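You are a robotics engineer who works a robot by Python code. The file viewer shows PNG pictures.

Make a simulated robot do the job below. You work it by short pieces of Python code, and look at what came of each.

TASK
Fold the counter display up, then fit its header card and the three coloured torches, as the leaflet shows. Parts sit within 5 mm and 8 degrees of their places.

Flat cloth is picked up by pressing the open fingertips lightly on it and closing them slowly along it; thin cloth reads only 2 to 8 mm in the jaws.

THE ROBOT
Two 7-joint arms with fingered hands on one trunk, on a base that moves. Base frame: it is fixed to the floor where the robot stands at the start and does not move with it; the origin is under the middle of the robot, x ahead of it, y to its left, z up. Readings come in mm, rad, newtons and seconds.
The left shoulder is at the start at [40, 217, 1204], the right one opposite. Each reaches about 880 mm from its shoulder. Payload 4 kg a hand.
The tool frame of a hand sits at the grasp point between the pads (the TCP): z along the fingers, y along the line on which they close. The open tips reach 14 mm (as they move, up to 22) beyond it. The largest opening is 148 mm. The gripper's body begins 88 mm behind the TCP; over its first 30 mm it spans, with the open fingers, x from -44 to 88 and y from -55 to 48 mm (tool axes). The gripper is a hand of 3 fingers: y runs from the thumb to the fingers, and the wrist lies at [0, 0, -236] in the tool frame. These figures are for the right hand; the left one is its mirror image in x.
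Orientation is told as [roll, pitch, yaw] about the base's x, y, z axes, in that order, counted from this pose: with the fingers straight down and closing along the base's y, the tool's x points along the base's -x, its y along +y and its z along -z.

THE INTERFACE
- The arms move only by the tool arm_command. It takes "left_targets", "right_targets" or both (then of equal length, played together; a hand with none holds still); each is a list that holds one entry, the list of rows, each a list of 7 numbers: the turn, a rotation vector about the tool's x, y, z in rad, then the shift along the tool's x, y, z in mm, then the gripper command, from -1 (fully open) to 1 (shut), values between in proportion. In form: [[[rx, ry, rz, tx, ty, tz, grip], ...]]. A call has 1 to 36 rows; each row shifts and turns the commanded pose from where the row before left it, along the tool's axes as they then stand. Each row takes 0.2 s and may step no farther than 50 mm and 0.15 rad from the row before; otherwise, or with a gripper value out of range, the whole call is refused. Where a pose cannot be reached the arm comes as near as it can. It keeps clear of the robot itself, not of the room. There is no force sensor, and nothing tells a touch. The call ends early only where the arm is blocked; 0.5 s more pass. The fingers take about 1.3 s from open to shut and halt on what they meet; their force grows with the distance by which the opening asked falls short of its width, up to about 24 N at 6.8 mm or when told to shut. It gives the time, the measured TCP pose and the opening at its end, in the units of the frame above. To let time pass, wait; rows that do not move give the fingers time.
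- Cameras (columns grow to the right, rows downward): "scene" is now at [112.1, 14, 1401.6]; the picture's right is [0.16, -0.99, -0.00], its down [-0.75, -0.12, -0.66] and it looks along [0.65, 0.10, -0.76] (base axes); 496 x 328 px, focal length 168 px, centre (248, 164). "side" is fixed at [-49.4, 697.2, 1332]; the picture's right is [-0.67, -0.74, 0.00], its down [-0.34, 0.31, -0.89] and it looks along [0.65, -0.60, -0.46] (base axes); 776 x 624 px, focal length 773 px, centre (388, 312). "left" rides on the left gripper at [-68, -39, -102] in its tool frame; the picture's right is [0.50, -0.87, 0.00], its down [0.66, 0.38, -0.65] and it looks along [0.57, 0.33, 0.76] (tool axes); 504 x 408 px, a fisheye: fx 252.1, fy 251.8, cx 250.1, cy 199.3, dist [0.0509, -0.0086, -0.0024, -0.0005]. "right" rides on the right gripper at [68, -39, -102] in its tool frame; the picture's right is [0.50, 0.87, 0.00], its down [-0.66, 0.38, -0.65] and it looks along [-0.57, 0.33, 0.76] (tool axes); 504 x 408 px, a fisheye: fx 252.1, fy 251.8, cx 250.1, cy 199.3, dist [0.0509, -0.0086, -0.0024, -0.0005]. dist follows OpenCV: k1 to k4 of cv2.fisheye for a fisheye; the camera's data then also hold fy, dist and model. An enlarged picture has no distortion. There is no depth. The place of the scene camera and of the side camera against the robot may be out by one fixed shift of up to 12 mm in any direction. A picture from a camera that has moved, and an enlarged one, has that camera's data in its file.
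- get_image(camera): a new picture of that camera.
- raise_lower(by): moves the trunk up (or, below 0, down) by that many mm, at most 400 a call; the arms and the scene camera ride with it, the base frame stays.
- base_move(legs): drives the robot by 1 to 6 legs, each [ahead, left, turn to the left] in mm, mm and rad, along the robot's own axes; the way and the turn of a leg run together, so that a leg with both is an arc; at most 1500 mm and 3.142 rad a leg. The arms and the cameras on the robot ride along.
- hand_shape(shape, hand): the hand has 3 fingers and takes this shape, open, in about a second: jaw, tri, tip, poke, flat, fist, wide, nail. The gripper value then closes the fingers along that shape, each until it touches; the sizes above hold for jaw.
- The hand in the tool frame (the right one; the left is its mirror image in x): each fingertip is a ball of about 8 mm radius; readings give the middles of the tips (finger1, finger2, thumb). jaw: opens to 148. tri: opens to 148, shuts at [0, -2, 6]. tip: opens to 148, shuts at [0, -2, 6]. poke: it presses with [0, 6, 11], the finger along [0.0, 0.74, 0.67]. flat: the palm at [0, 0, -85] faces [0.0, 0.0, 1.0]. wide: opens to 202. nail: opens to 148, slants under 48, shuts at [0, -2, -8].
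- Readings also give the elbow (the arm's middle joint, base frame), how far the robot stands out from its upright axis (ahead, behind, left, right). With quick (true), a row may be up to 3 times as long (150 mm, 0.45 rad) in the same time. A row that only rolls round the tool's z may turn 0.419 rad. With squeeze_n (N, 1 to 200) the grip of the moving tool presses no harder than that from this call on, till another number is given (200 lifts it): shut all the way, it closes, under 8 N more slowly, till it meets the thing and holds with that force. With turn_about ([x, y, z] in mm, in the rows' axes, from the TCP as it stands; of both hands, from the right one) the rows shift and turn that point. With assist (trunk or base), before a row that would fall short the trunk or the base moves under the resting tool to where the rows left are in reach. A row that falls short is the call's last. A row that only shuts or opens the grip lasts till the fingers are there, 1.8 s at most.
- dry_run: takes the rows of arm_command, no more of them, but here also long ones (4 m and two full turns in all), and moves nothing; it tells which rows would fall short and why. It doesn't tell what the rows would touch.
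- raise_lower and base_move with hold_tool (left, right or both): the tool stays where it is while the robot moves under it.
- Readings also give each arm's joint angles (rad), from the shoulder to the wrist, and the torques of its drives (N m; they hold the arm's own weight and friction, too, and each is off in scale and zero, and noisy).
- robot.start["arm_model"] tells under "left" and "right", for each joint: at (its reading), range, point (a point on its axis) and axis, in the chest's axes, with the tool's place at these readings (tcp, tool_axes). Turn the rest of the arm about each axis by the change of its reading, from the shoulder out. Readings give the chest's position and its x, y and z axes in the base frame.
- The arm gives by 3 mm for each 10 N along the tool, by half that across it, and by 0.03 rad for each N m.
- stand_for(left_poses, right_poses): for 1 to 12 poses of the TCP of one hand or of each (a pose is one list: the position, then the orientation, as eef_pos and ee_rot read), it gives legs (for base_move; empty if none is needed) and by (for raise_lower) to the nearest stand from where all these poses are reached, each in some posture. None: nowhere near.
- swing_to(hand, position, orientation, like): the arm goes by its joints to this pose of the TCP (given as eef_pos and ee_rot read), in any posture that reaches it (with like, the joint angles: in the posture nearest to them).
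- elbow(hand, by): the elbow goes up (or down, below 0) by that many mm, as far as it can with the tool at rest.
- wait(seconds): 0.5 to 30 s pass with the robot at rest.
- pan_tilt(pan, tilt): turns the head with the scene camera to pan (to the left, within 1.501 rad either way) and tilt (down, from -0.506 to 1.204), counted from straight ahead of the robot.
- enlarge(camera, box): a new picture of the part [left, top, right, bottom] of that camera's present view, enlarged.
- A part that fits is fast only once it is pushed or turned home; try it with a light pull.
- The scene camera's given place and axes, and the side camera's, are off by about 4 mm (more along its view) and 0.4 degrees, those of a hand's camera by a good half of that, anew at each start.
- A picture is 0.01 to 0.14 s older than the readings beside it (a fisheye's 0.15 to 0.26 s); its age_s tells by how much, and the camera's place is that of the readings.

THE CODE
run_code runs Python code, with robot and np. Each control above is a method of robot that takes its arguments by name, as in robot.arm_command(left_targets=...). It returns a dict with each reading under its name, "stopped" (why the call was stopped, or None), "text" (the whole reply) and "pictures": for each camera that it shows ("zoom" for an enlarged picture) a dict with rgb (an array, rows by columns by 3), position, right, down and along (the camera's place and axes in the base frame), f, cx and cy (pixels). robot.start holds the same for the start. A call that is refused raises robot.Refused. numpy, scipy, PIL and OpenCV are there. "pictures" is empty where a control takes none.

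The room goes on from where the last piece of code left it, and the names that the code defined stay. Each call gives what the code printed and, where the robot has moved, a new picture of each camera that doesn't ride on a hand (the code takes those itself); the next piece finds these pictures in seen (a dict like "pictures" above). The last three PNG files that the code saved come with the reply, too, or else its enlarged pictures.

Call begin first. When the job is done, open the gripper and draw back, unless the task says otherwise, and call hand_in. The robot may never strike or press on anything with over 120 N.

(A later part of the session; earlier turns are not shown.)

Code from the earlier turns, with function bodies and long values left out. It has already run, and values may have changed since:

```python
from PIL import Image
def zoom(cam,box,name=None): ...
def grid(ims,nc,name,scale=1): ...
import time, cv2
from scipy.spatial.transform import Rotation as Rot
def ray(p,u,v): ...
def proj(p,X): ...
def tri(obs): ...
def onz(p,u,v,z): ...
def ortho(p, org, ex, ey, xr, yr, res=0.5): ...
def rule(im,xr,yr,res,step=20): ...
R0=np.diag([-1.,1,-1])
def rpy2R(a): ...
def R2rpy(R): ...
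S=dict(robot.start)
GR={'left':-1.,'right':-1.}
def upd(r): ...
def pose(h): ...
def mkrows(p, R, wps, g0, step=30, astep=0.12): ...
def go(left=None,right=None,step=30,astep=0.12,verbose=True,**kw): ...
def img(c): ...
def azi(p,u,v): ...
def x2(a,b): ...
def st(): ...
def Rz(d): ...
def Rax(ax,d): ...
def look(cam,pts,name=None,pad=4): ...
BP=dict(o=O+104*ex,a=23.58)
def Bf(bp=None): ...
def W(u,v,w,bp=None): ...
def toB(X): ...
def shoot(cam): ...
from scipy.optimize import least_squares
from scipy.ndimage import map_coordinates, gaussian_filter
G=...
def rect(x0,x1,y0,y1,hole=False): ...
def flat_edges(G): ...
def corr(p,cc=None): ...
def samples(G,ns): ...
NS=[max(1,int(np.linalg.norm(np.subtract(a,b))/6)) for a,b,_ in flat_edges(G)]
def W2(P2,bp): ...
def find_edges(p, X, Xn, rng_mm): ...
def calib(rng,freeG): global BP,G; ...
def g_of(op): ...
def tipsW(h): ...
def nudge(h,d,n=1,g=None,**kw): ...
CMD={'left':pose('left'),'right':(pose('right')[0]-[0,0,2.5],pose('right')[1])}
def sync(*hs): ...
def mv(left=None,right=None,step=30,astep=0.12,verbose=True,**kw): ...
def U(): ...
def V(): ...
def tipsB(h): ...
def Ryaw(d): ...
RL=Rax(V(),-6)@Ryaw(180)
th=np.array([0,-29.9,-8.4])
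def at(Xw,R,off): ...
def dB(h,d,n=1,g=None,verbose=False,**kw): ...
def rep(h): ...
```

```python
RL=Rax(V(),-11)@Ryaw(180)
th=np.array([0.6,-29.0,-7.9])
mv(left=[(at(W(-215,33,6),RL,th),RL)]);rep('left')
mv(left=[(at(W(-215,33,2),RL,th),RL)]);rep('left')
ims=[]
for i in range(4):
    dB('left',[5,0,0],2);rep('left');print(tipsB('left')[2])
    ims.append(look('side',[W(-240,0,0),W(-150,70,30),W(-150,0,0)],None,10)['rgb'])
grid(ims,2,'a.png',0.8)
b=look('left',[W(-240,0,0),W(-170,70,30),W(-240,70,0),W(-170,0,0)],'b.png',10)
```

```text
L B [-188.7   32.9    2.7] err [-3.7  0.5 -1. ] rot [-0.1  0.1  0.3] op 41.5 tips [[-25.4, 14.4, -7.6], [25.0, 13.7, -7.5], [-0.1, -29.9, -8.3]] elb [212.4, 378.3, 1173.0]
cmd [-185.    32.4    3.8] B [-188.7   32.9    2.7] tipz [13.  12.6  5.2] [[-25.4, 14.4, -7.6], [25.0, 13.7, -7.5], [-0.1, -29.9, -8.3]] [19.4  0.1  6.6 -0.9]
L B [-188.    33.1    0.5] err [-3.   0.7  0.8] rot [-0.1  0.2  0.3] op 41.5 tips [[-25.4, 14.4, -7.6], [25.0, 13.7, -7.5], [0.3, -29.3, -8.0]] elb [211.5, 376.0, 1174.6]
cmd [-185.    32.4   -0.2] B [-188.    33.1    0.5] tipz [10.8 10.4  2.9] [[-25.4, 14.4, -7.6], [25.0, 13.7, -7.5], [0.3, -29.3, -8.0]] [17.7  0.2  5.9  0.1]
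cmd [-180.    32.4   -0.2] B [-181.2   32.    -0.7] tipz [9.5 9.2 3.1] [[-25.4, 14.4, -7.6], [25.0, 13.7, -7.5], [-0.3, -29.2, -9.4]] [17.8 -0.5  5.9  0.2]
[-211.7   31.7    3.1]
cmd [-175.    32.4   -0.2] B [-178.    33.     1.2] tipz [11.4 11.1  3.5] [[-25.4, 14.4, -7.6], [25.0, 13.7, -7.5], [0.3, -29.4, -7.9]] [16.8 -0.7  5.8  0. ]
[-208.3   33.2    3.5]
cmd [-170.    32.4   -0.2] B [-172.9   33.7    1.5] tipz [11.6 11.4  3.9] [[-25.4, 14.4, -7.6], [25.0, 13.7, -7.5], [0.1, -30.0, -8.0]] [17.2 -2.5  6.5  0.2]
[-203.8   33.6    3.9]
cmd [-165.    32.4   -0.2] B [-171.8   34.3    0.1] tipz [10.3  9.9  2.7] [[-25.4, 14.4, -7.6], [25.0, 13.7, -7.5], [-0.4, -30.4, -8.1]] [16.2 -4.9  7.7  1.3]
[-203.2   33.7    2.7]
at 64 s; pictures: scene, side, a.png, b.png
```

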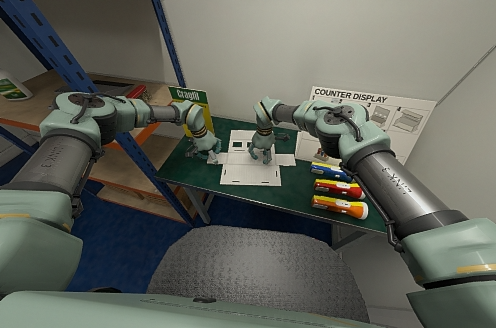

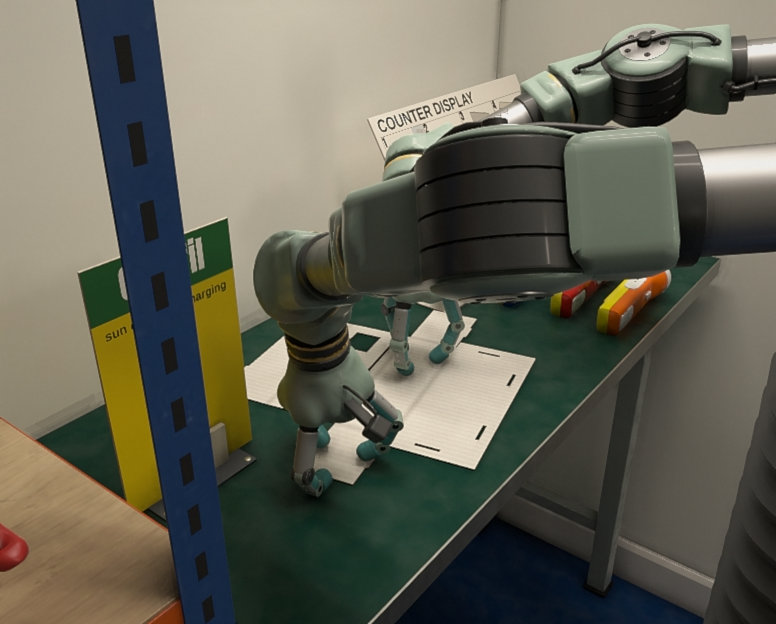

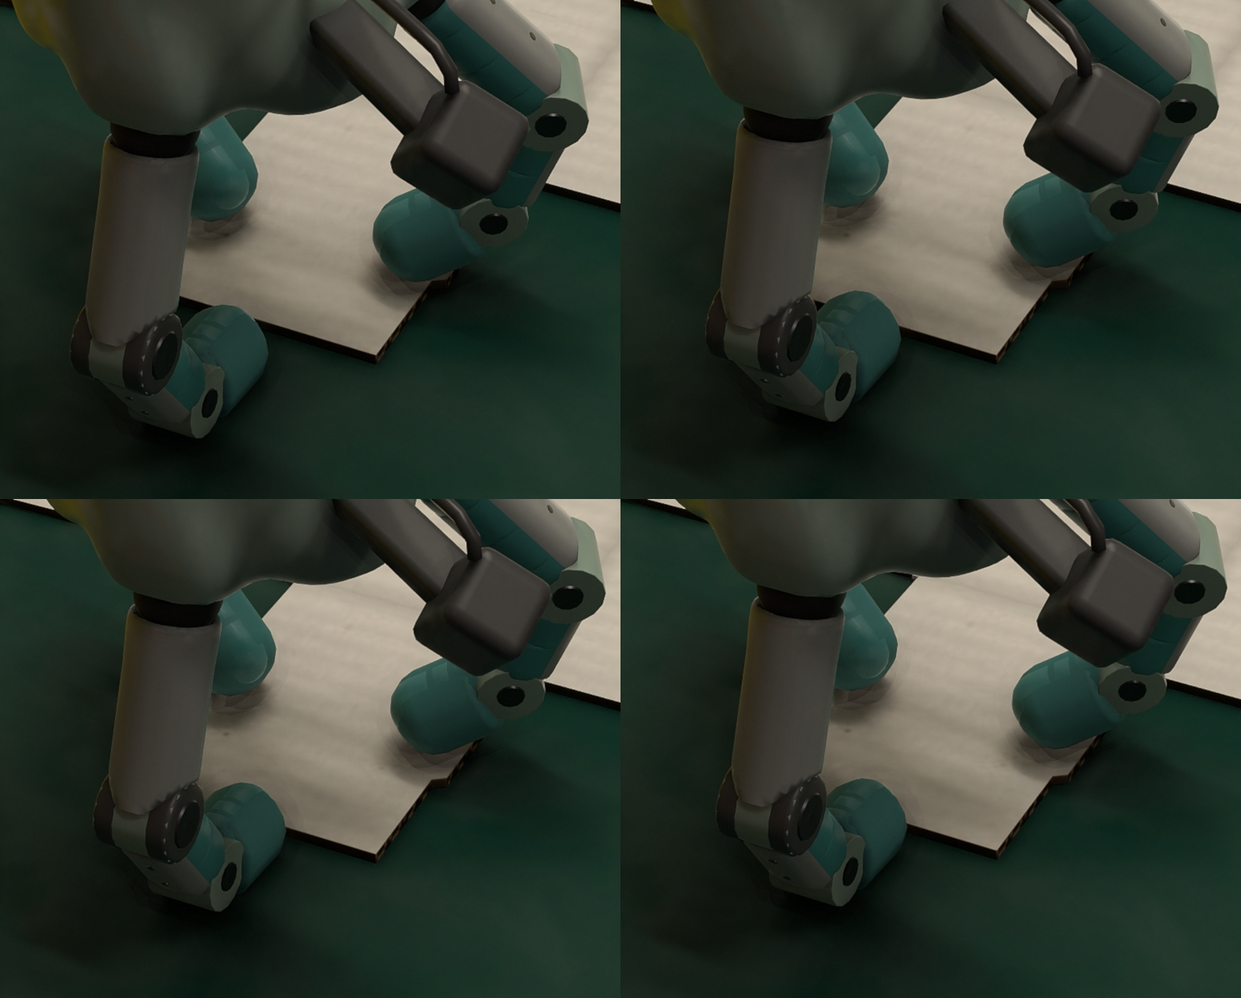

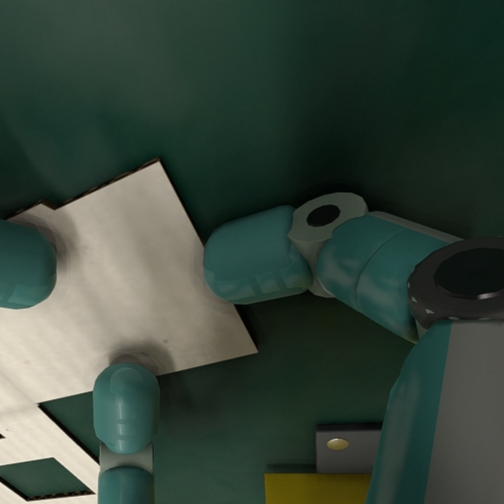

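```python
ims=[]
for i in range(4):
    dB('left',[0,0,3],2);rep('left');print(tipsB('left')[2])
    ims.append(look('side',[W(-240,0,0),W(-150,70,30),W(-150,0,0)],None,10)['rgb'])
grid(ims,2,'a.png',0.8)
b=look('left',[W(-240,0,0),W(-170,70,30),W(-240,70,0),W(-170,0,0)],'b.png',10)
```

```text
cmd [-165.    32.4    2.8] B [-170.1   34.     2.3] tipz [12.4 12.1  3.3] [[-25.4, 14.4, -7.6], [25.0, 13.7, -7.5], [0.6, -30.3, -6.5]] [17.7 -3.8  8.9  2.2]
[-201.1   34.5    3.3]
cmd [-165.    32.4    5.8] B [-169.2   33.2    4.1] tipz [14.3 13.9  6.2] [[-25.4, 14.4, -7.6], [25.0, 13.7, -7.5], [0.4, -29.5, -7.6]] [19.4 -3.5  9.1  1.8]
[-199.6   33.5    6.2]
cmd [-165.    32.4    8.8] B [-169.8   33.7    7. ] tipz [17.2 16.8  9.7] [[-25.4, 14.4, -7.6], [25.0, 13.7, -7.5], [-0.7, -28.6, -8.0]] [19.5 -3.5  8.8  2.3]
[-199.4   32.9    9.7]
cmd [-165.    32.4   11.8] B [-169.5   33.4    9.8] tipz [20.  19.6 13. ] [[-25.4, 14.4, -7.6], [25.0, 13.7, -7.5], [0.7, -28.5, -8.5]] [19.4 -3.6  8.8  1.9]
[-199.1   34.    13. ]
at 67 s; pictures: scene, side, a.png, b.png
```

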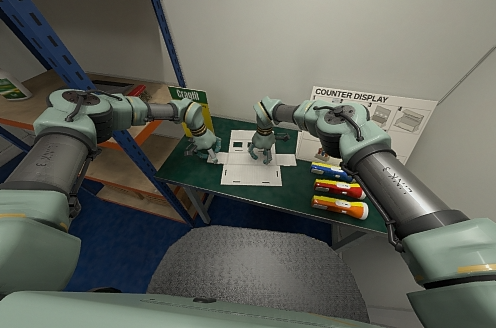

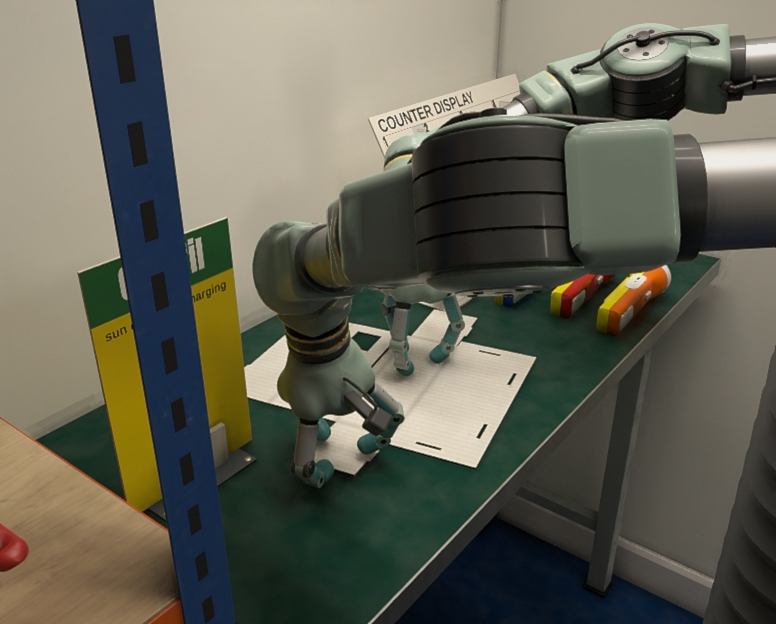

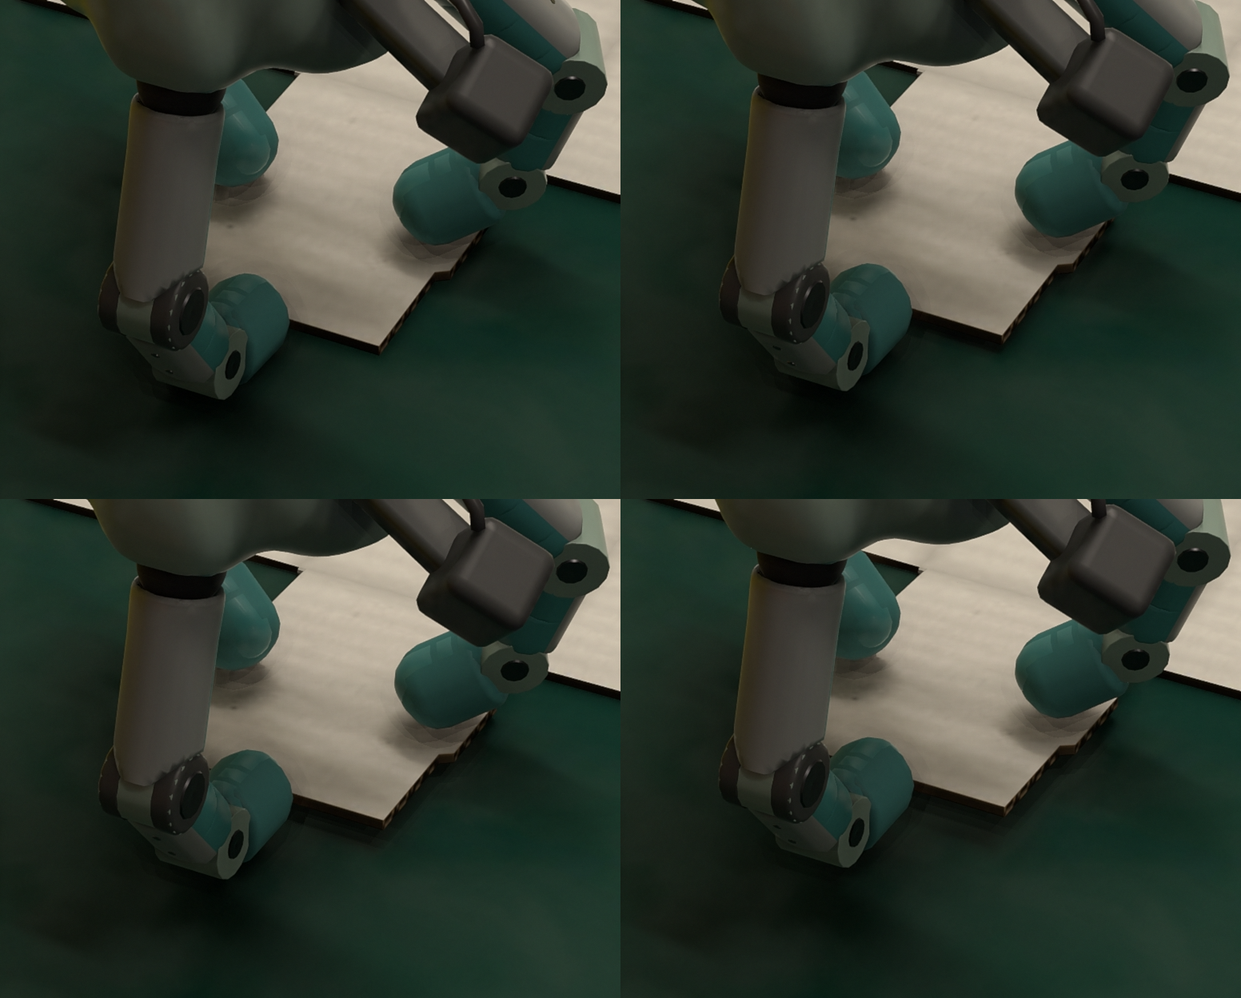

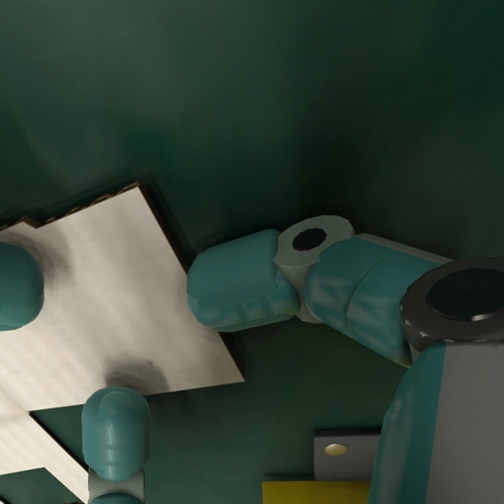

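```python
uh=-106.9
def lw(thd,pre=3.5):
    t=np.radians(thd)
    c=np.array([uh-88.4*np.cos(t)+1.5*np.sin(t),33,-1.5+88.4*np.sin(t)+1.5*np.cos(t)])
    return c+[-3.9,0,4]+pre*np.array([np.cos(t),0,-np.sin(t)])
ims=[]
for a0,a1 in((7,25),(25,52)):
    mv(left=[(at(W(*lw(a)),RL,th),RL) for a in np.arange(a0+3,a1+.1,3)]);rep('left');print(tipsB('left')[2])
    ims.append(look('side',[W(-240,0,0),W(-100,70,90),W(-100,0,0)],None,10)['rgb'])
grid(ims,2,'a.png',0.8)
b=look('left',[W(-200,0,60),W(-100,70,0),W(-200,70,80),W(-100,0,0)],'b.png',10)
```

```text
L B [-162.    33.4   36.8] err [-4.9  1.  -0.7] rot [-0.2  0.5  0.3] op 41.4 tips [[-25.4, 14.4, -7.6], [25.0, 13.7, -7.5], [0.0, -29.0, -7.1]] elb [218.1, 372.1, 1197.0]
cmd [-157.1   32.4   37.5] B [-162.    33.4   36.8] tipz [47.  46.6 38.5] [[-25.4, 14.4, -7.6], [25.0, 13.7, -7.5], [0.0, -29.0, -7.1]] [19.4 -4.2  8.9  0.6]
[-191.8   33.3   38.5]
L B [-132.7   32.7   67.4] err [-0.7  0.3 -0.7] rot [-0.1  0.2  0.2] op 40.6 tips [[-25.4, 14.4, -7.6], [25.0, 13.7, -7.5], [-0.6, -29.5, -7.4]] elb [229.3, 361.7, 1215.9]
cmd [-131.9   32.4   68.1] B [-132.7   32.7   67.4] tipz [77.6 77.3 69.2] [[-25.4, 14.4, -7.6], [25.0, 13.7, -7.5], [-0.6, -29.5, -7.4]] [20.3 -0.5  7.  -1.1]
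[-163.    32.    69.2]
at 72 s; pictures: scene, side, a.png, b.png
```

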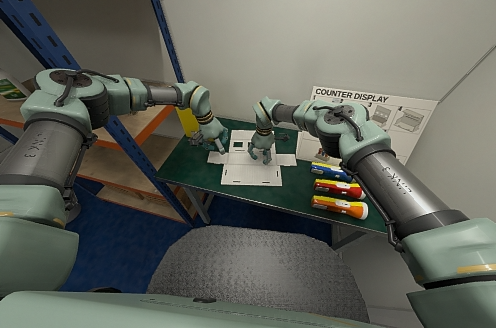

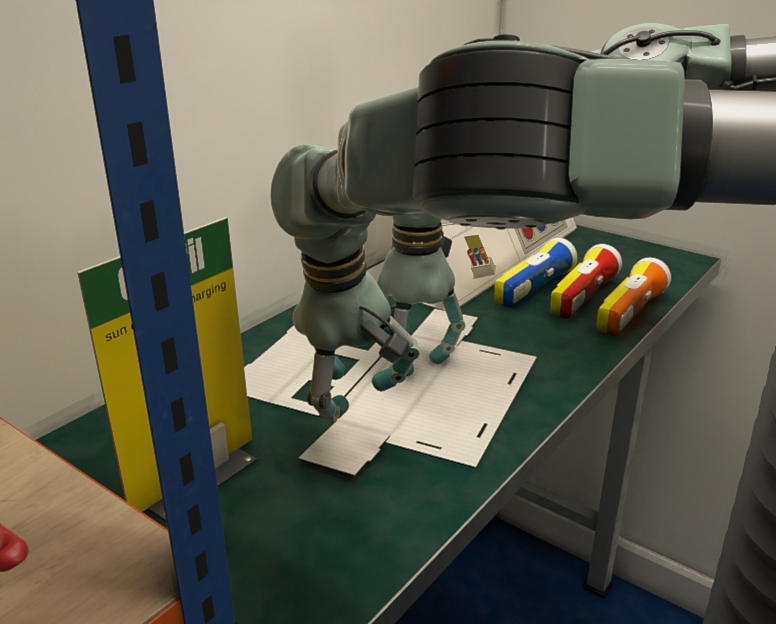

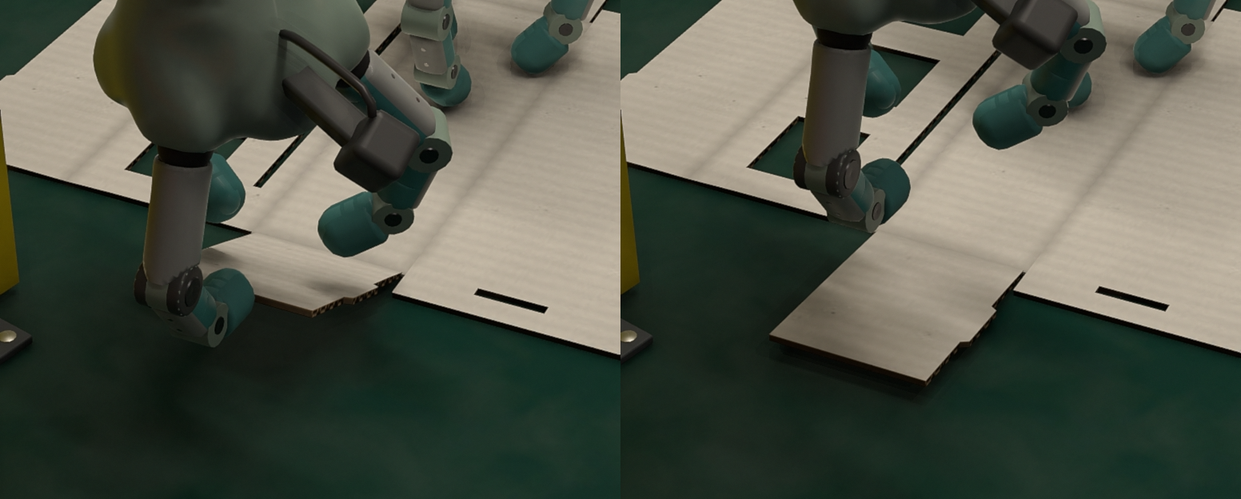

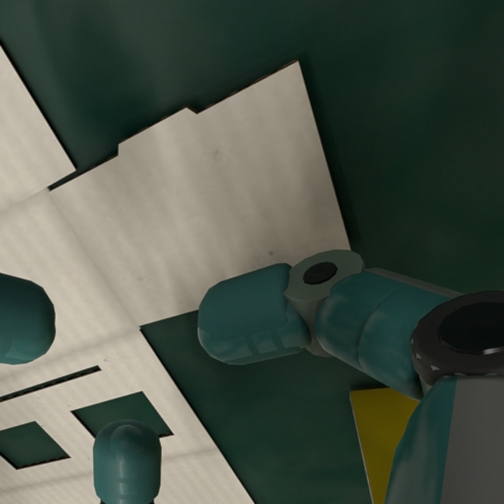

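```python
ANG=dict(back=0.,wl=0.,wr=0.,deck=0.,front=0.)
HW=-1.5
def hinge(pt,ax,d):
    T=np.eye(4);R=Rax(ax,d);T[:3,:3]=R;T[:3,3]=np.array(pt)-R@np.array(pt);return T
def panels(A=None):
    A=A or ANG
    T={'base':np.eye(4)}
    T['back']=hinge([0,0,HW],[1,0,0],A['back'])
    T['wl']=T['back']@hinge([-G['hw'],0,HW],[0,1,0],A['wl'])
    T['wr']=T['back']@hinge([G['hw'],0,HW],[0,-1,0],A['wr'])
    T['deck']=T['back']@hinge([0,G['H'],HW],[1,0,0],A['deck'])
    T['front']=T['deck']@hinge([0,G['H']+G['D'],HW],[1,0,0],A['front'])
    return T
def PB(pan,P,A=None):
    T=panels(A)[pan];return np.array(P,float)@T[:3,:3].T+T[:3,3]
def PW(pan,P,A=None,bp=None):
    bp=bp or BP;return bp['o']+PB(pan,P,A)@Bf(bp).T
def overlay(p,A=None,bp=None,both=True,sc=1):
    q=corr(p);im=cv2.resize(p['rgb'],None,fx=sc,fy=sc,interpolation=cv2.INTER_CUBIC).copy()
    for a,b,pan in flat_edges(G):
        for w,col in((0,(255,0,0)),(-3,(0,120,255)))[:2 if both else 1]:
            X=PW(pan,np.linspace((*a,w),(*b,w),6),A,bp)
            if ((X-q['position'])@q['along']).min()<10: continue
            uv=(proj(q,X)*sc-0.5)
            if np.abs(uv).max()>1e4: continue
            cv2.polylines(im,[np.round(uv*8).astype(np.int32)],False,col,1,cv2.LINE_AA,3)
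    return im
def sv(im,name): Image.fromarray(im).save(name)
EPAN=np.concatenate([[e_[2]]*n for e_,n in zip(flat_edges(G),NS)])
def model_pts(P2,ws,A,bp):
    T=panels(A);X=np.zeros((len(P2),3));P3=np.c_[P2,ws]
    for k,t in T.items():
        m=EPAN==k
        if m.any(): X[m]=P3[m]@t[:3,:3].T+t[:3,3]
    return bp['o']+X@Bf(bp).T
def fit(pics,free=(),pose_free=True,rngs=(6,3,1.5),use=None,verbose=True):
    global BP
    P2,T2=samples(G,NS);N2=np.c_[T2[:,1],-T2[:,0]]
    for rng in rngs:
        data=[]
        for p in pics:
            cpos=corr(p)['position']
            X0=model_pts(P2,np.zeros(len(P2)),ANG,BP);X1=model_pts(P2,np.ones(len(P2)),ANG,BP)
            ws=np.where(((cpos-X0)*(X1-X0)).sum(1)>0,0.,-3.)
            idx,obs,n,sc=find_edges(p,(model_pts(P2,ws,ANG,BP),model_pts(P2+T2,ws,ANG,BP)),model_pts(P2+N2,ws,ANG,BP),rng)
            if use is not None and len(idx):
                m=np.isin(EPAN[idx],use);idx,obs,n,sc=idx[m],obs[m],n[m],sc[m]
            q=corr(p)
            scl=q['f']/np.linalg.norm(X0[idx]-cpos,axis=1) if len(idx) else sc
            data.append((idx,obs,n,scl,ws,q))
        def un(x):
            A=dict(ANG);A.update(zip(free,x[3:]))
            return A,(dict(o=BP['o']+[x[0],x[1],0],a=BP['a']+x[2]) if pose_free else BP)
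        x0=np.r_[0,0,0,[ANG[k] for k in free]]
        def f(x,per=False):
            A,bp=un(x);r=[((proj(q,model_pts(P2,ws,A,bp)[idx])-obs)*n).sum(1)/sc if len(idx) else np.zeros(0) for idx,obs,n,sc,ws,q in data]
            return r if per else np.concatenate(r+[(x-x0)*0.01])
        s=least_squares(f,x0,loss='cauchy',f_scale=0.5)
        res=f(s.x,True);A,bp=un(s.x);ANG.update(A);BP=bp
    if verbose:
        cnt={k:int(sum((EPAN[d[0]]==k).sum() for d in data if len(d[0]))) for k in('base','wl','wr','deck','front')}
        print('fit',BP['o'],round(BP['a'],2),{k:round(float(v),1) for k,v in ANG.items()},[(len(r),round(float(np.median(np.abs(r))),2)) if len(r) else None for r in res],cnt)
def allpts():
    return np.vstack([PW(pan,[(*a,0),(*b,0)]) for a,b,pan in flat_edges(G)])
ANG['wl']=7
p1=look('side',allpts());p2=look('scene',allpts());p3=look('side',[W(-200,0,0),W(-100,70,30),W(-200,70,0),W(-100,-60,0)])
fit([p1,p2,p3],['wl'])
sv(overlay(p1),'a.png');sv(overlay(p3),'b.png')
```

```text
fit [525.1 118.1 804.6] 23.28 {'back': 0.0, 'wl': 5.6, 'wr': 0.0, 'deck': 0.0, 'front': 0.0} [(274, 0.13), (293, 0.01), (79, 0.06)] {'base': 261, 'wl': 53, 'wr': 61, 'deck': 212, 'front': 59}
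at 72 s; pictures: a.png, b.png
```

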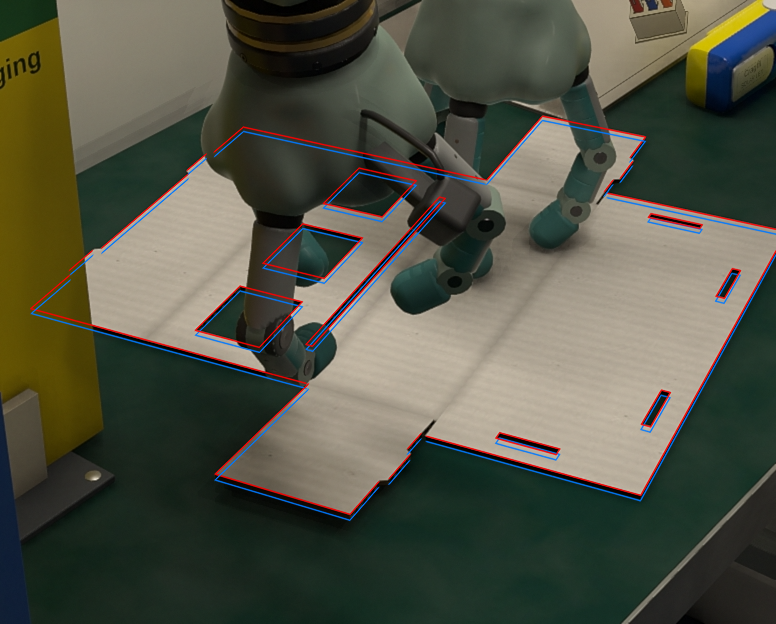

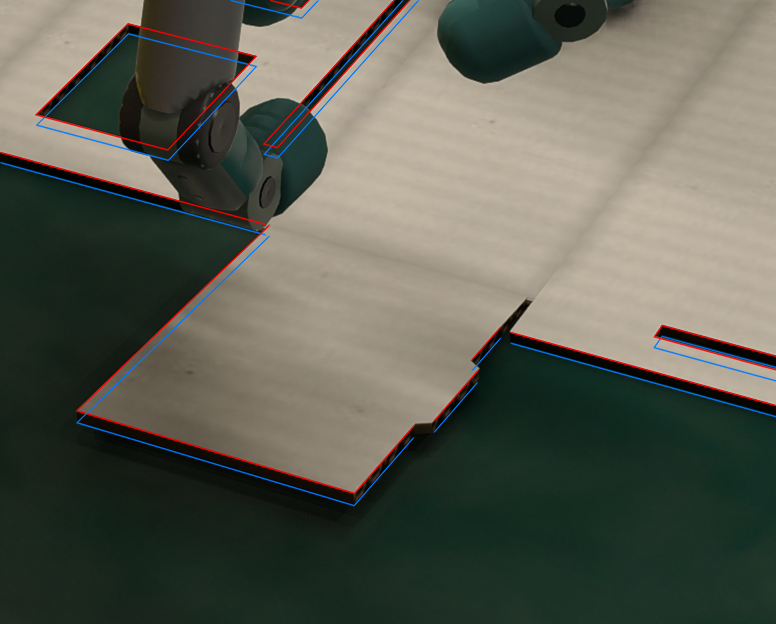

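```python
RR=CMD['right'][1]
dB('right',[0,0,10])
mv(right=[(W(76,35,24),RR)]);mv(right=[(W(76,35,10),RR,None,3)]);rep('right')
mv(left=[(at(W(-222,34,70),RL,th),RL),(at(W(-216,34,8),RL,th),RL,None,4)])
mv(left=[(at(W(-212,34,3),RL,th),RL,None,2)]);rep('left');print(tipsB('left')[2])
def wpt(side,thd,s,n,v=34):
    t=np.radians(thd)
    return np.array([side*(G['hw']+s*np.cos(t)+n*np.sin(t)),v,HW+s*np.sin(t)-n*np.cos(t)])
path=[(5.6,96,4.5),(5.6,92,4.5),(10,91,4.8),(15,90,5.5),(20,89,6.5),(25,87,7.5),(30,84,8.5),(35,81,8.5),(40,79,8.5)]
print([wpt(-1,*q) for q in path])
mv(left=[(at(W(*wpt(-1,*q)),RL,th),RL,None,2) for q in path]);rep('left');print(tipsB('left')[2])
ANG['wl']=40
p3=look('side',[W(-200,0,0),W(-100,70,90),W(-200,70,0),W(-100,-60,0)],None,10);sv(overlay(p3),'a.png')
b=look('left',[W(-200,0,60),W(-100,70,0),W(-200,70,80),W(-100,0,0)],'b.png',10)
```

```text
R B [75.9 35.1 22.2] err [-0.1  0.1 -1.8] rot [0.1 0.  0.1] op 36.1 tips [[23.1, 12.7, 6.3], [-24.3, 13.1, 5.9], [0.2, -26.8, 6.2]] elb [449.0, -161.4, 1173.6]
R B [77.5 33.3 13.4] err [ 1.5 -1.7  3.4] rot [ 0.4 -0.1  0.1] op 36.9 tips [[23.1, 12.7, 6.3], [-24.3, 13.1, 5.9], [0.2, -26.8, 6.2]] elb [445.1, -159.5, 1164.6]
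cmd [76. 35. 10.] B [77.5 33.3 13.4] tipz [7.1 7.4 7.4] [[23.1, 12.7, 6.3], [-24.3, 13.1, 5.9], [0.2, -26.8, 6.2]] [15.9 -1.7  3.  -0.9]
L B [-186.9   34.6    5. ] err [-0.9  1.2 -0.7] rot [-0.2  0.2  0.1] op 40.6 tips [[-25.4, 14.4, -7.6], [25.0, 13.7, -7.5], [-0.6, -29.5, -7.4]] elb [217.0, 373.7, 1172.9]
L B [-183.2   32.6    1.4] err [-1.2 -0.8  0.7] rot [-0.1  0.2  0.2] op 40.6 tips [[-25.4, 14.4, -7.6], [25.0, 13.7, -7.5], [-0.6, -29.5, -7.4]] elb [218.1, 371.6, 1174.3]
cmd [-182.    33.4    0.8] B [-183.2   32.6    1.4] tipz [11.6 11.3  3.2] [[-25.4, 14.4, -7.6], [25.0, 13.7, -7.5], [-0.6, -29.5, -7.4]] [19.2 -0.1  6.1 -0.5]
[-213.6   31.8    3.2]
[array([-206.4,   34. ,    3.4]), array([-202.4,   34. ,    3. ]), array([-200.9,   34. ,    9.6]), array([-198.8,   34. ,   16.5]), array([-196.3,   34. ,   22.8]), array([-192.5,   34. ,   28.5]), array([-187.4,   34. ,   33.1]), array([-181.7,   34. ,   38. ]), array([-176.4,   34. ,   42.8])]
L B [-153.8   35.7   41.8] err [-7.3  2.3  1.3] rot [0.1 0.6 0.3] op 42.6 tips [[-25.4, 14.4, -7.6], [25.0, 13.7, -7.5], [-0.2, -29.5, -9.2]] elb [231.2, 361.1, 1197.3]
cmd [-146.5   33.4   40.5] B [-153.8   35.7   41.8] tipz [51.8 51.7 45.6] [[-25.4, 14.4, -7.6], [25.0, 13.7, -7.5], [-0.2, -29.5, -9.2]] [16.8 -8.1  9.7  2.5]
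[-184.5   35.3   45.6]
at 81 s; pictures: scene, side, a.png, b.png
```

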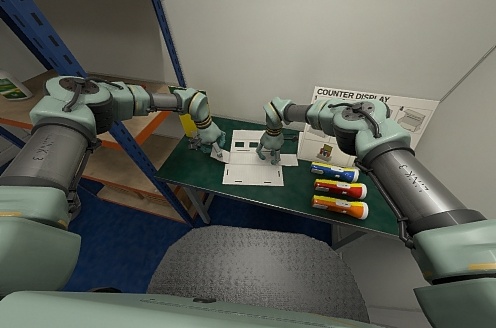

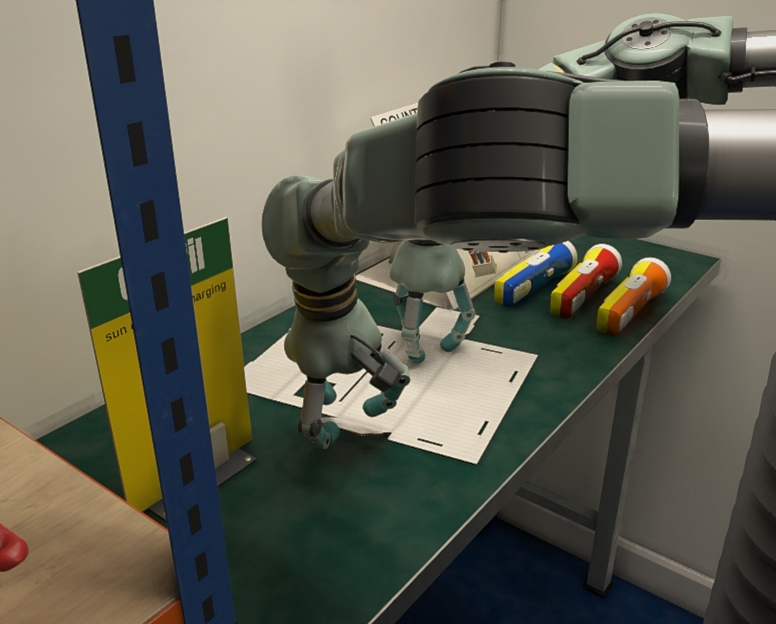

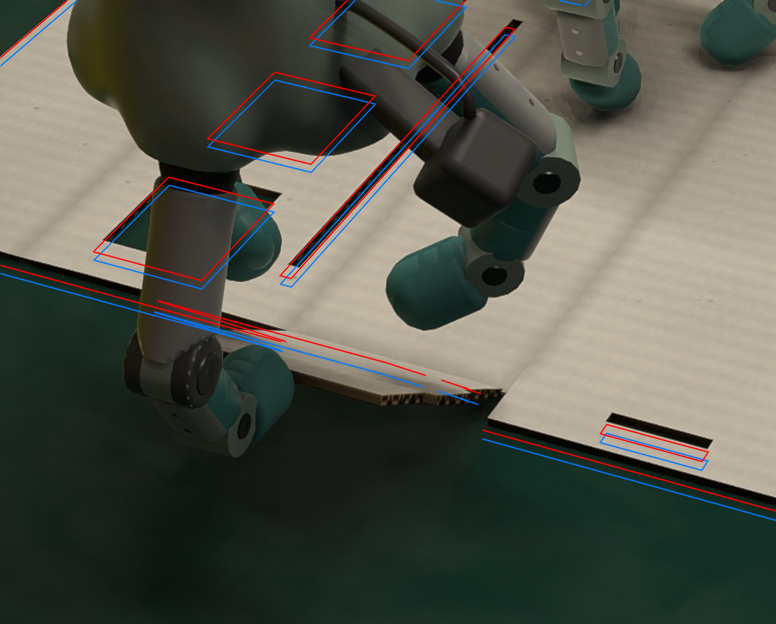

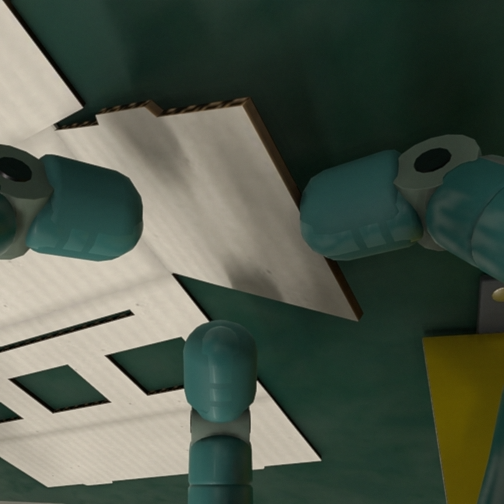

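```python
dB('left',[-3,0,2],2);rep('left')
BP['o']=BP['o']+U()*5;ANG['wl']=35
p1=look('side',allpts());p2=look('scene',allpts());p3=look('side',[W(-200,0,0),W(-100,70,60),W(-200,70,0),W(-100,-60,0)])
fit([p1,p2,p3],['wl'])
print(tipsB('left')[2],toB(CMD['left'][0]+RL@th))
sv(overlay(p3),'a.png')
p4=look('scene',[W(150,0,0),W(260,120,30)],'b.png',8)
```

```text
cmd [-149.5   33.4   42.5] B [-154.7   35.6   44.3] tipz [54.3 54.2 47.8] [[-25.4, 14.4, -7.6], [25.0, 13.7, -7.5], [-0.4, -26.8, -8.4]] [16.4 -6.   8.8  2.6]
fit [527.5 112.9 804.6] 23.0 {'back': 0.0, 'wl': 33.4, 'wr': 0.0, 'deck': 0.0, 'front': 0.0} [(237, 0.13), (290, 0.02), (80, 0.06)] {'base': 263, 'wl': 40, 'wr': 53, 'deck': 195, 'front': 56}
[-188.5   33.9   47.8] [-185.3   32.9   44.8]
at 82 s; pictures: scene, side, a.png, b.png
```

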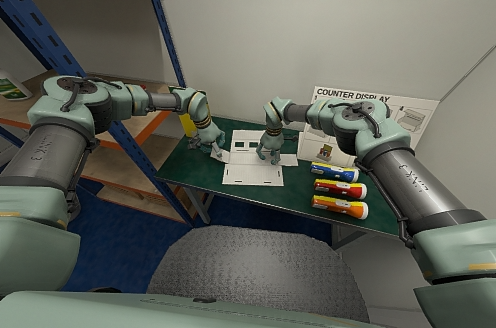

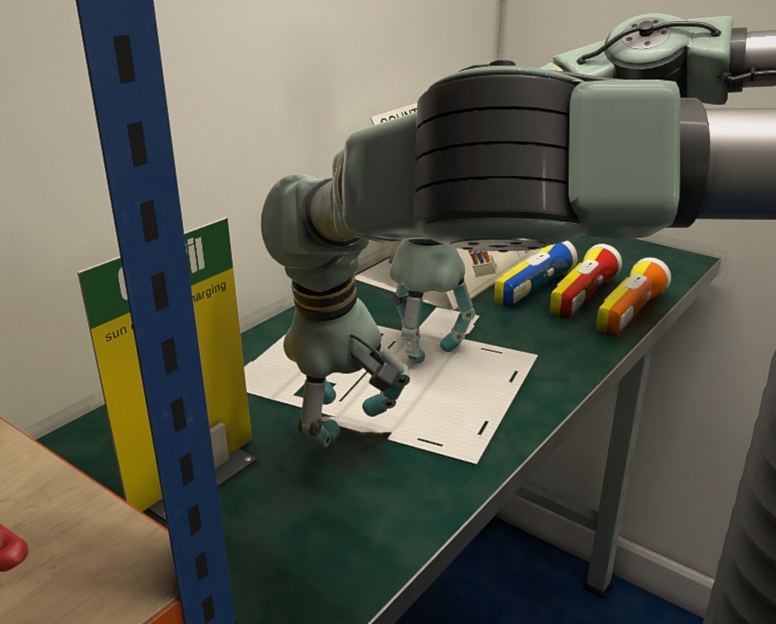

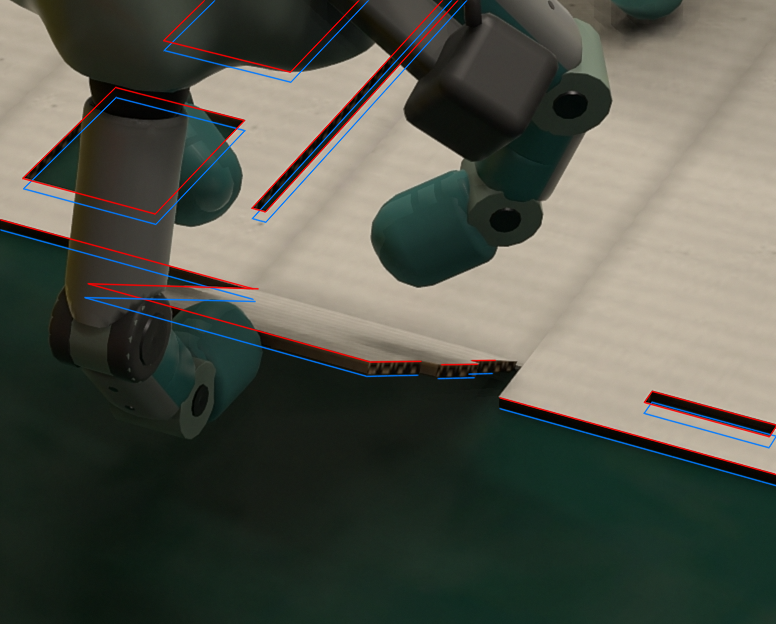

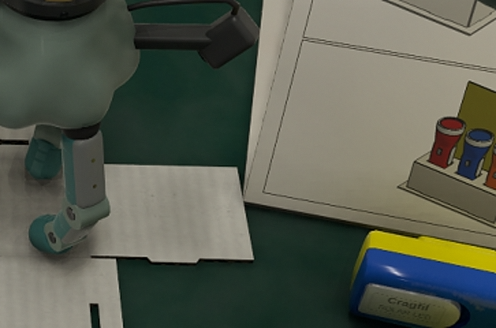

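```python
def lw2(thd,pre=3.,side=-1):
    t=np.radians(thd)
    return wpt(side,thd,88.4-pre,1.5,33)+[side*3.0,0,1.0]
ims=[]
for a0,a1 in((33,57),(57,81)):
    mv(left=[(at(W(*lw2(a)),RL,th),RL) for a in np.arange(a0+3,a1+.1,3)]);rep('left');print(tipsB('left')[2])
    ANG['wl']=a1
    ims.append(overlay(look('side',[W(-200,0,0),W(-100,70,100),W(-100,-20,0)],None,10)))
grid(ims,2,'a.png',1)
b=look('left',[W(-160,0,90),W(-100,70,0),W(-160,70,90),W(-100,0,0)],'b.png',10)
```

```text
L B [-131.9   35.3   67.4] err [-0.6  2.7 -0.7] rot [-0.1  0.2  0.2] op 41.2 tips [[-25.4, 14.4, -7.6], [25.0, 13.7, -7.5], [0.0, -28.5, -7.6]] elb [237.4, 353.6, 1216.6]
cmd [-131.2   32.6   68.1] B [-131.9   35.3   67.4] tipz [77.6 77.3 69.5] [[-25.4, 14.4, -7.6], [25.0, 13.7, -7.5], [0.0, -28.5, -7.6]] [20.7 -0.6  7.  -0.6]
[-161.3   35.1   69.5]
L B [-97.4  33.2  80.7] err [ 0.9  0.6 -0.7] rot [-0.1  0.2  0.2] op 41.3 tips [[-25.4, 14.4, -7.6], [25.0, 13.7, -7.5], [0.0, -28.5, -7.6]] elb [251.4, 337.2, 1222.1]
cmd [-98.3  32.6  81.4] B [-97.4  33.2  80.7] tipz [90.9 90.6 82.8] [[-25.4, 14.4, -7.6], [25.0, 13.7, -7.5], [0.0, -28.5, -7.6]] [20.8 -0.5  7.2 -1.2]
[-126.9   33.    82.8]
at 86 s; pictures: scene, side, a.png, b.png
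```

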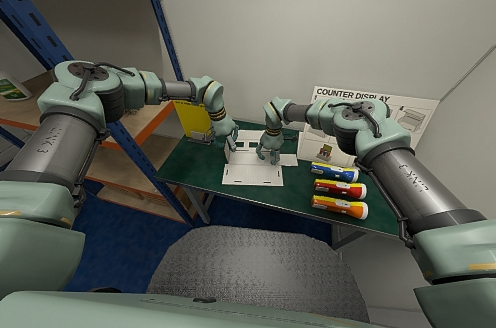

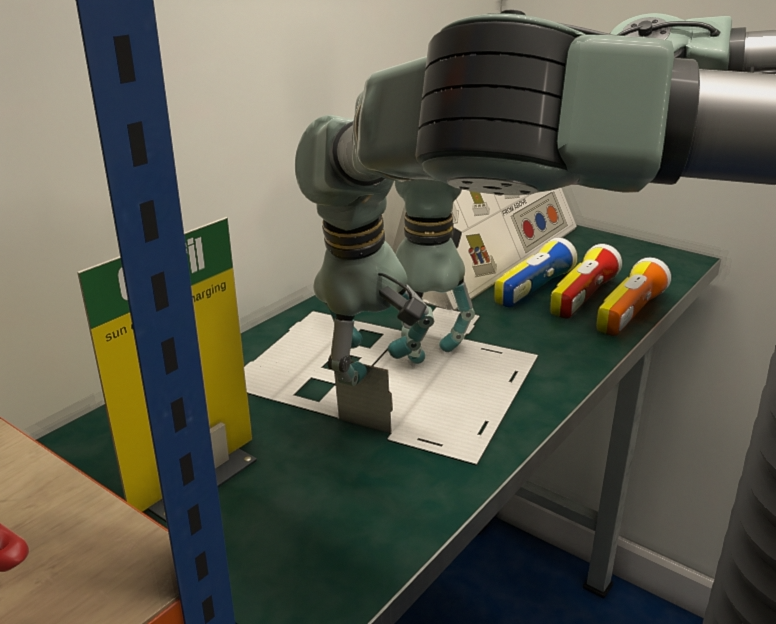

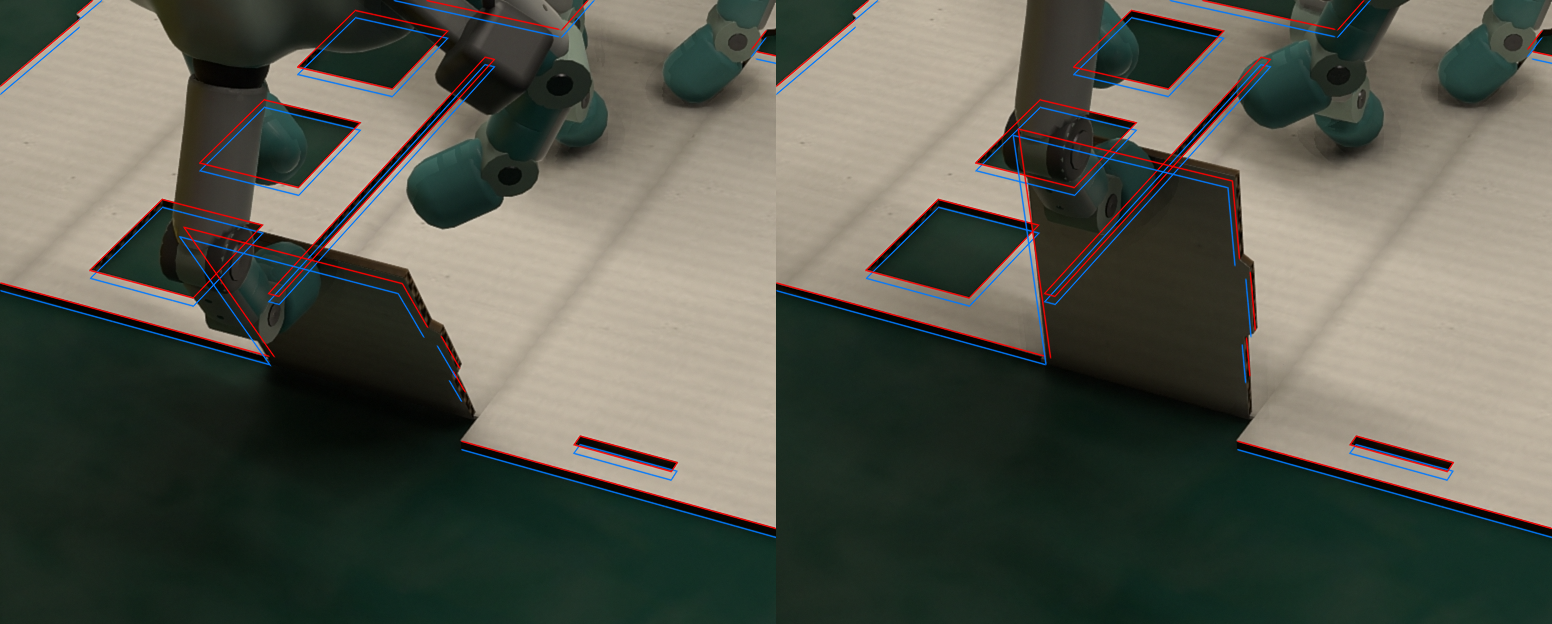

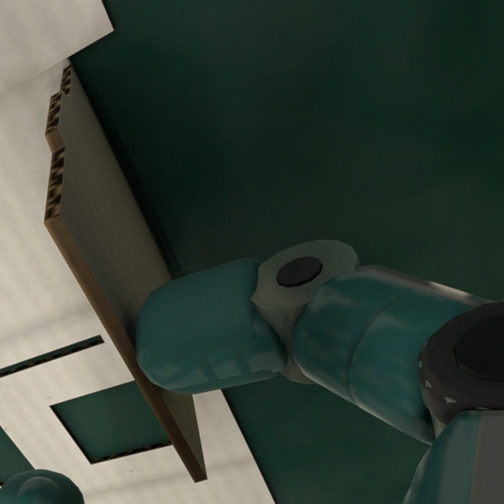

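```python
def gradimg(p):
    if '_g' not in p:
        g=np.log(p['rgb'].astype(float)[...,0]+15);g=gaussian_filter(g,0.8)
        p['_g']=np.gradient(g)
    return p['_g']
def score(pics,pans,A,bp=None):
    bp=bp or BP;tot=0
    P2,T2=SAMP;m=np.isin(EPAN2,pans);T=panels(A)
    for p in pics:
        q=p.setdefault('_q',corr(p));gy,gx=gradimg(p);h,w=gx.shape
        for ww in(0,-3):
            X=np.zeros((m.sum(),3));Xt=X.copy();pn=EPAN2[m];a=np.c_[P2[m],np.full(m.sum(),ww)];b=np.c_[P2[m]+T2[m],np.full(m.sum(),ww)]
            for k in pans:
                mm=pn==k;t=T[k];X[mm]=a[mm]@t[:3,:3].T+t[:3,3];Xt[mm]=b[mm]@t[:3,:3].T+t[:3,3]
            uv=proj(q,bp['o']+X@Bf(bp).T);ut=proj(q,bp['o']+Xt@Bf(bp).T)-uv;ut/=np.linalg.norm(ut,axis=1)[:,None]
            c=[uv[:,1]-.5,uv[:,0]-.5]
            d=np.abs(map_coordinates(gx,c,order=1)*ut[:,1]-map_coordinates(gy,c,order=1)*ut[:,0])
            tot+=np.minimum(d,0.15).mean()
    return tot
NS2=[3*n for n in NS];SAMP=samples(G,NS2);EPAN2=np.concatenate([[e_[2]]*n for e_,n in zip(flat_edges(G),NS2)])
CH={'wl':['wl'],'wr':['wr'],'front':['front'],'deck':['deck','front'],'back':['wl','wr','deck','front']}
def scan(pics,k,lo,hi,pans=None,stp=0.25,verbose=True):
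    aa=np.arange(lo,hi,stp);s=np.array([score(pics,pans or CH[k],{**ANG,k:a}) for a in aa])
    ANG[k]=float(aa[s.argmax()])
    pk=[i for i in range(1,len(s)-1) if s[i]>s[i-1] and s[i]>=s[i+1]];pk.sort(key=lambda i:-s[i])
    if verbose: print(k,[(float(aa[i]),round(float(s[i]),3)) for i in pk[:3]])
    return ANG[k]
def wingpics(side,cams=('side','scene')):
    pts=[W(side*u,v,w) for u in(85,150) for v in(-5,75) for w in(0,95)]
    return [look(c,pts) for c in cams]
def warc(side,a0,a1,s=76,n=6,v=33,d=6):
    return [wpt(side,a,s,n,v) for a in np.linspace(a0,a1,int(abs(a1-a0)/d)+2)]
mv(left=[(at(W(*q),RL,th),RL) for q in warc(-1,85,108)])
ps=wingpics(-1);scan(ps,'wl',95,125);i1=overlay(ps[0])
mv(left=[(at(W(*q),RL,th),RL) for q in warc(-1,108,66,d=10)])
ps=wingpics(-1,('side','scene','left'));scan(ps,'wl',55,110)
grid([i1,overlay(ps[0])],2,'a.png');sv(overlay(ps[1],sc=2),'b.png');sv(overlay(ps[2]),'c.png')
```

```text
L B [-63.   34.6  68.6] err [-0.3  2.  -1.8] rot [-0.1  0.3  0.2] op 41.5 tips [[-25.4, 14.4, -7.6], [25.0, 13.7, -7.5], [0.0, -28.5, -7.6]] elb [267.7, 315.0, 1214.9]
wl [(110.0, 0.356), (111.75, 0.245), (108.0, 0.221)]
L B [-116.9   34.3   63.6] err [-0.   1.7  0.4] rot [-0.1  0.2  0. ] op 41.2 tips [[-25.4, 14.4, -7.6], [25.0, 13.7, -7.5], [0.0, -28.5, -7.6]] elb [245.0, 342.8, 1211.2]
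wl [(70.25, 0.413), (68.75, 0.358), (72.0, 0.328)]
at 89 s; pictures: scene, side, a.png, b.png, c.png
```

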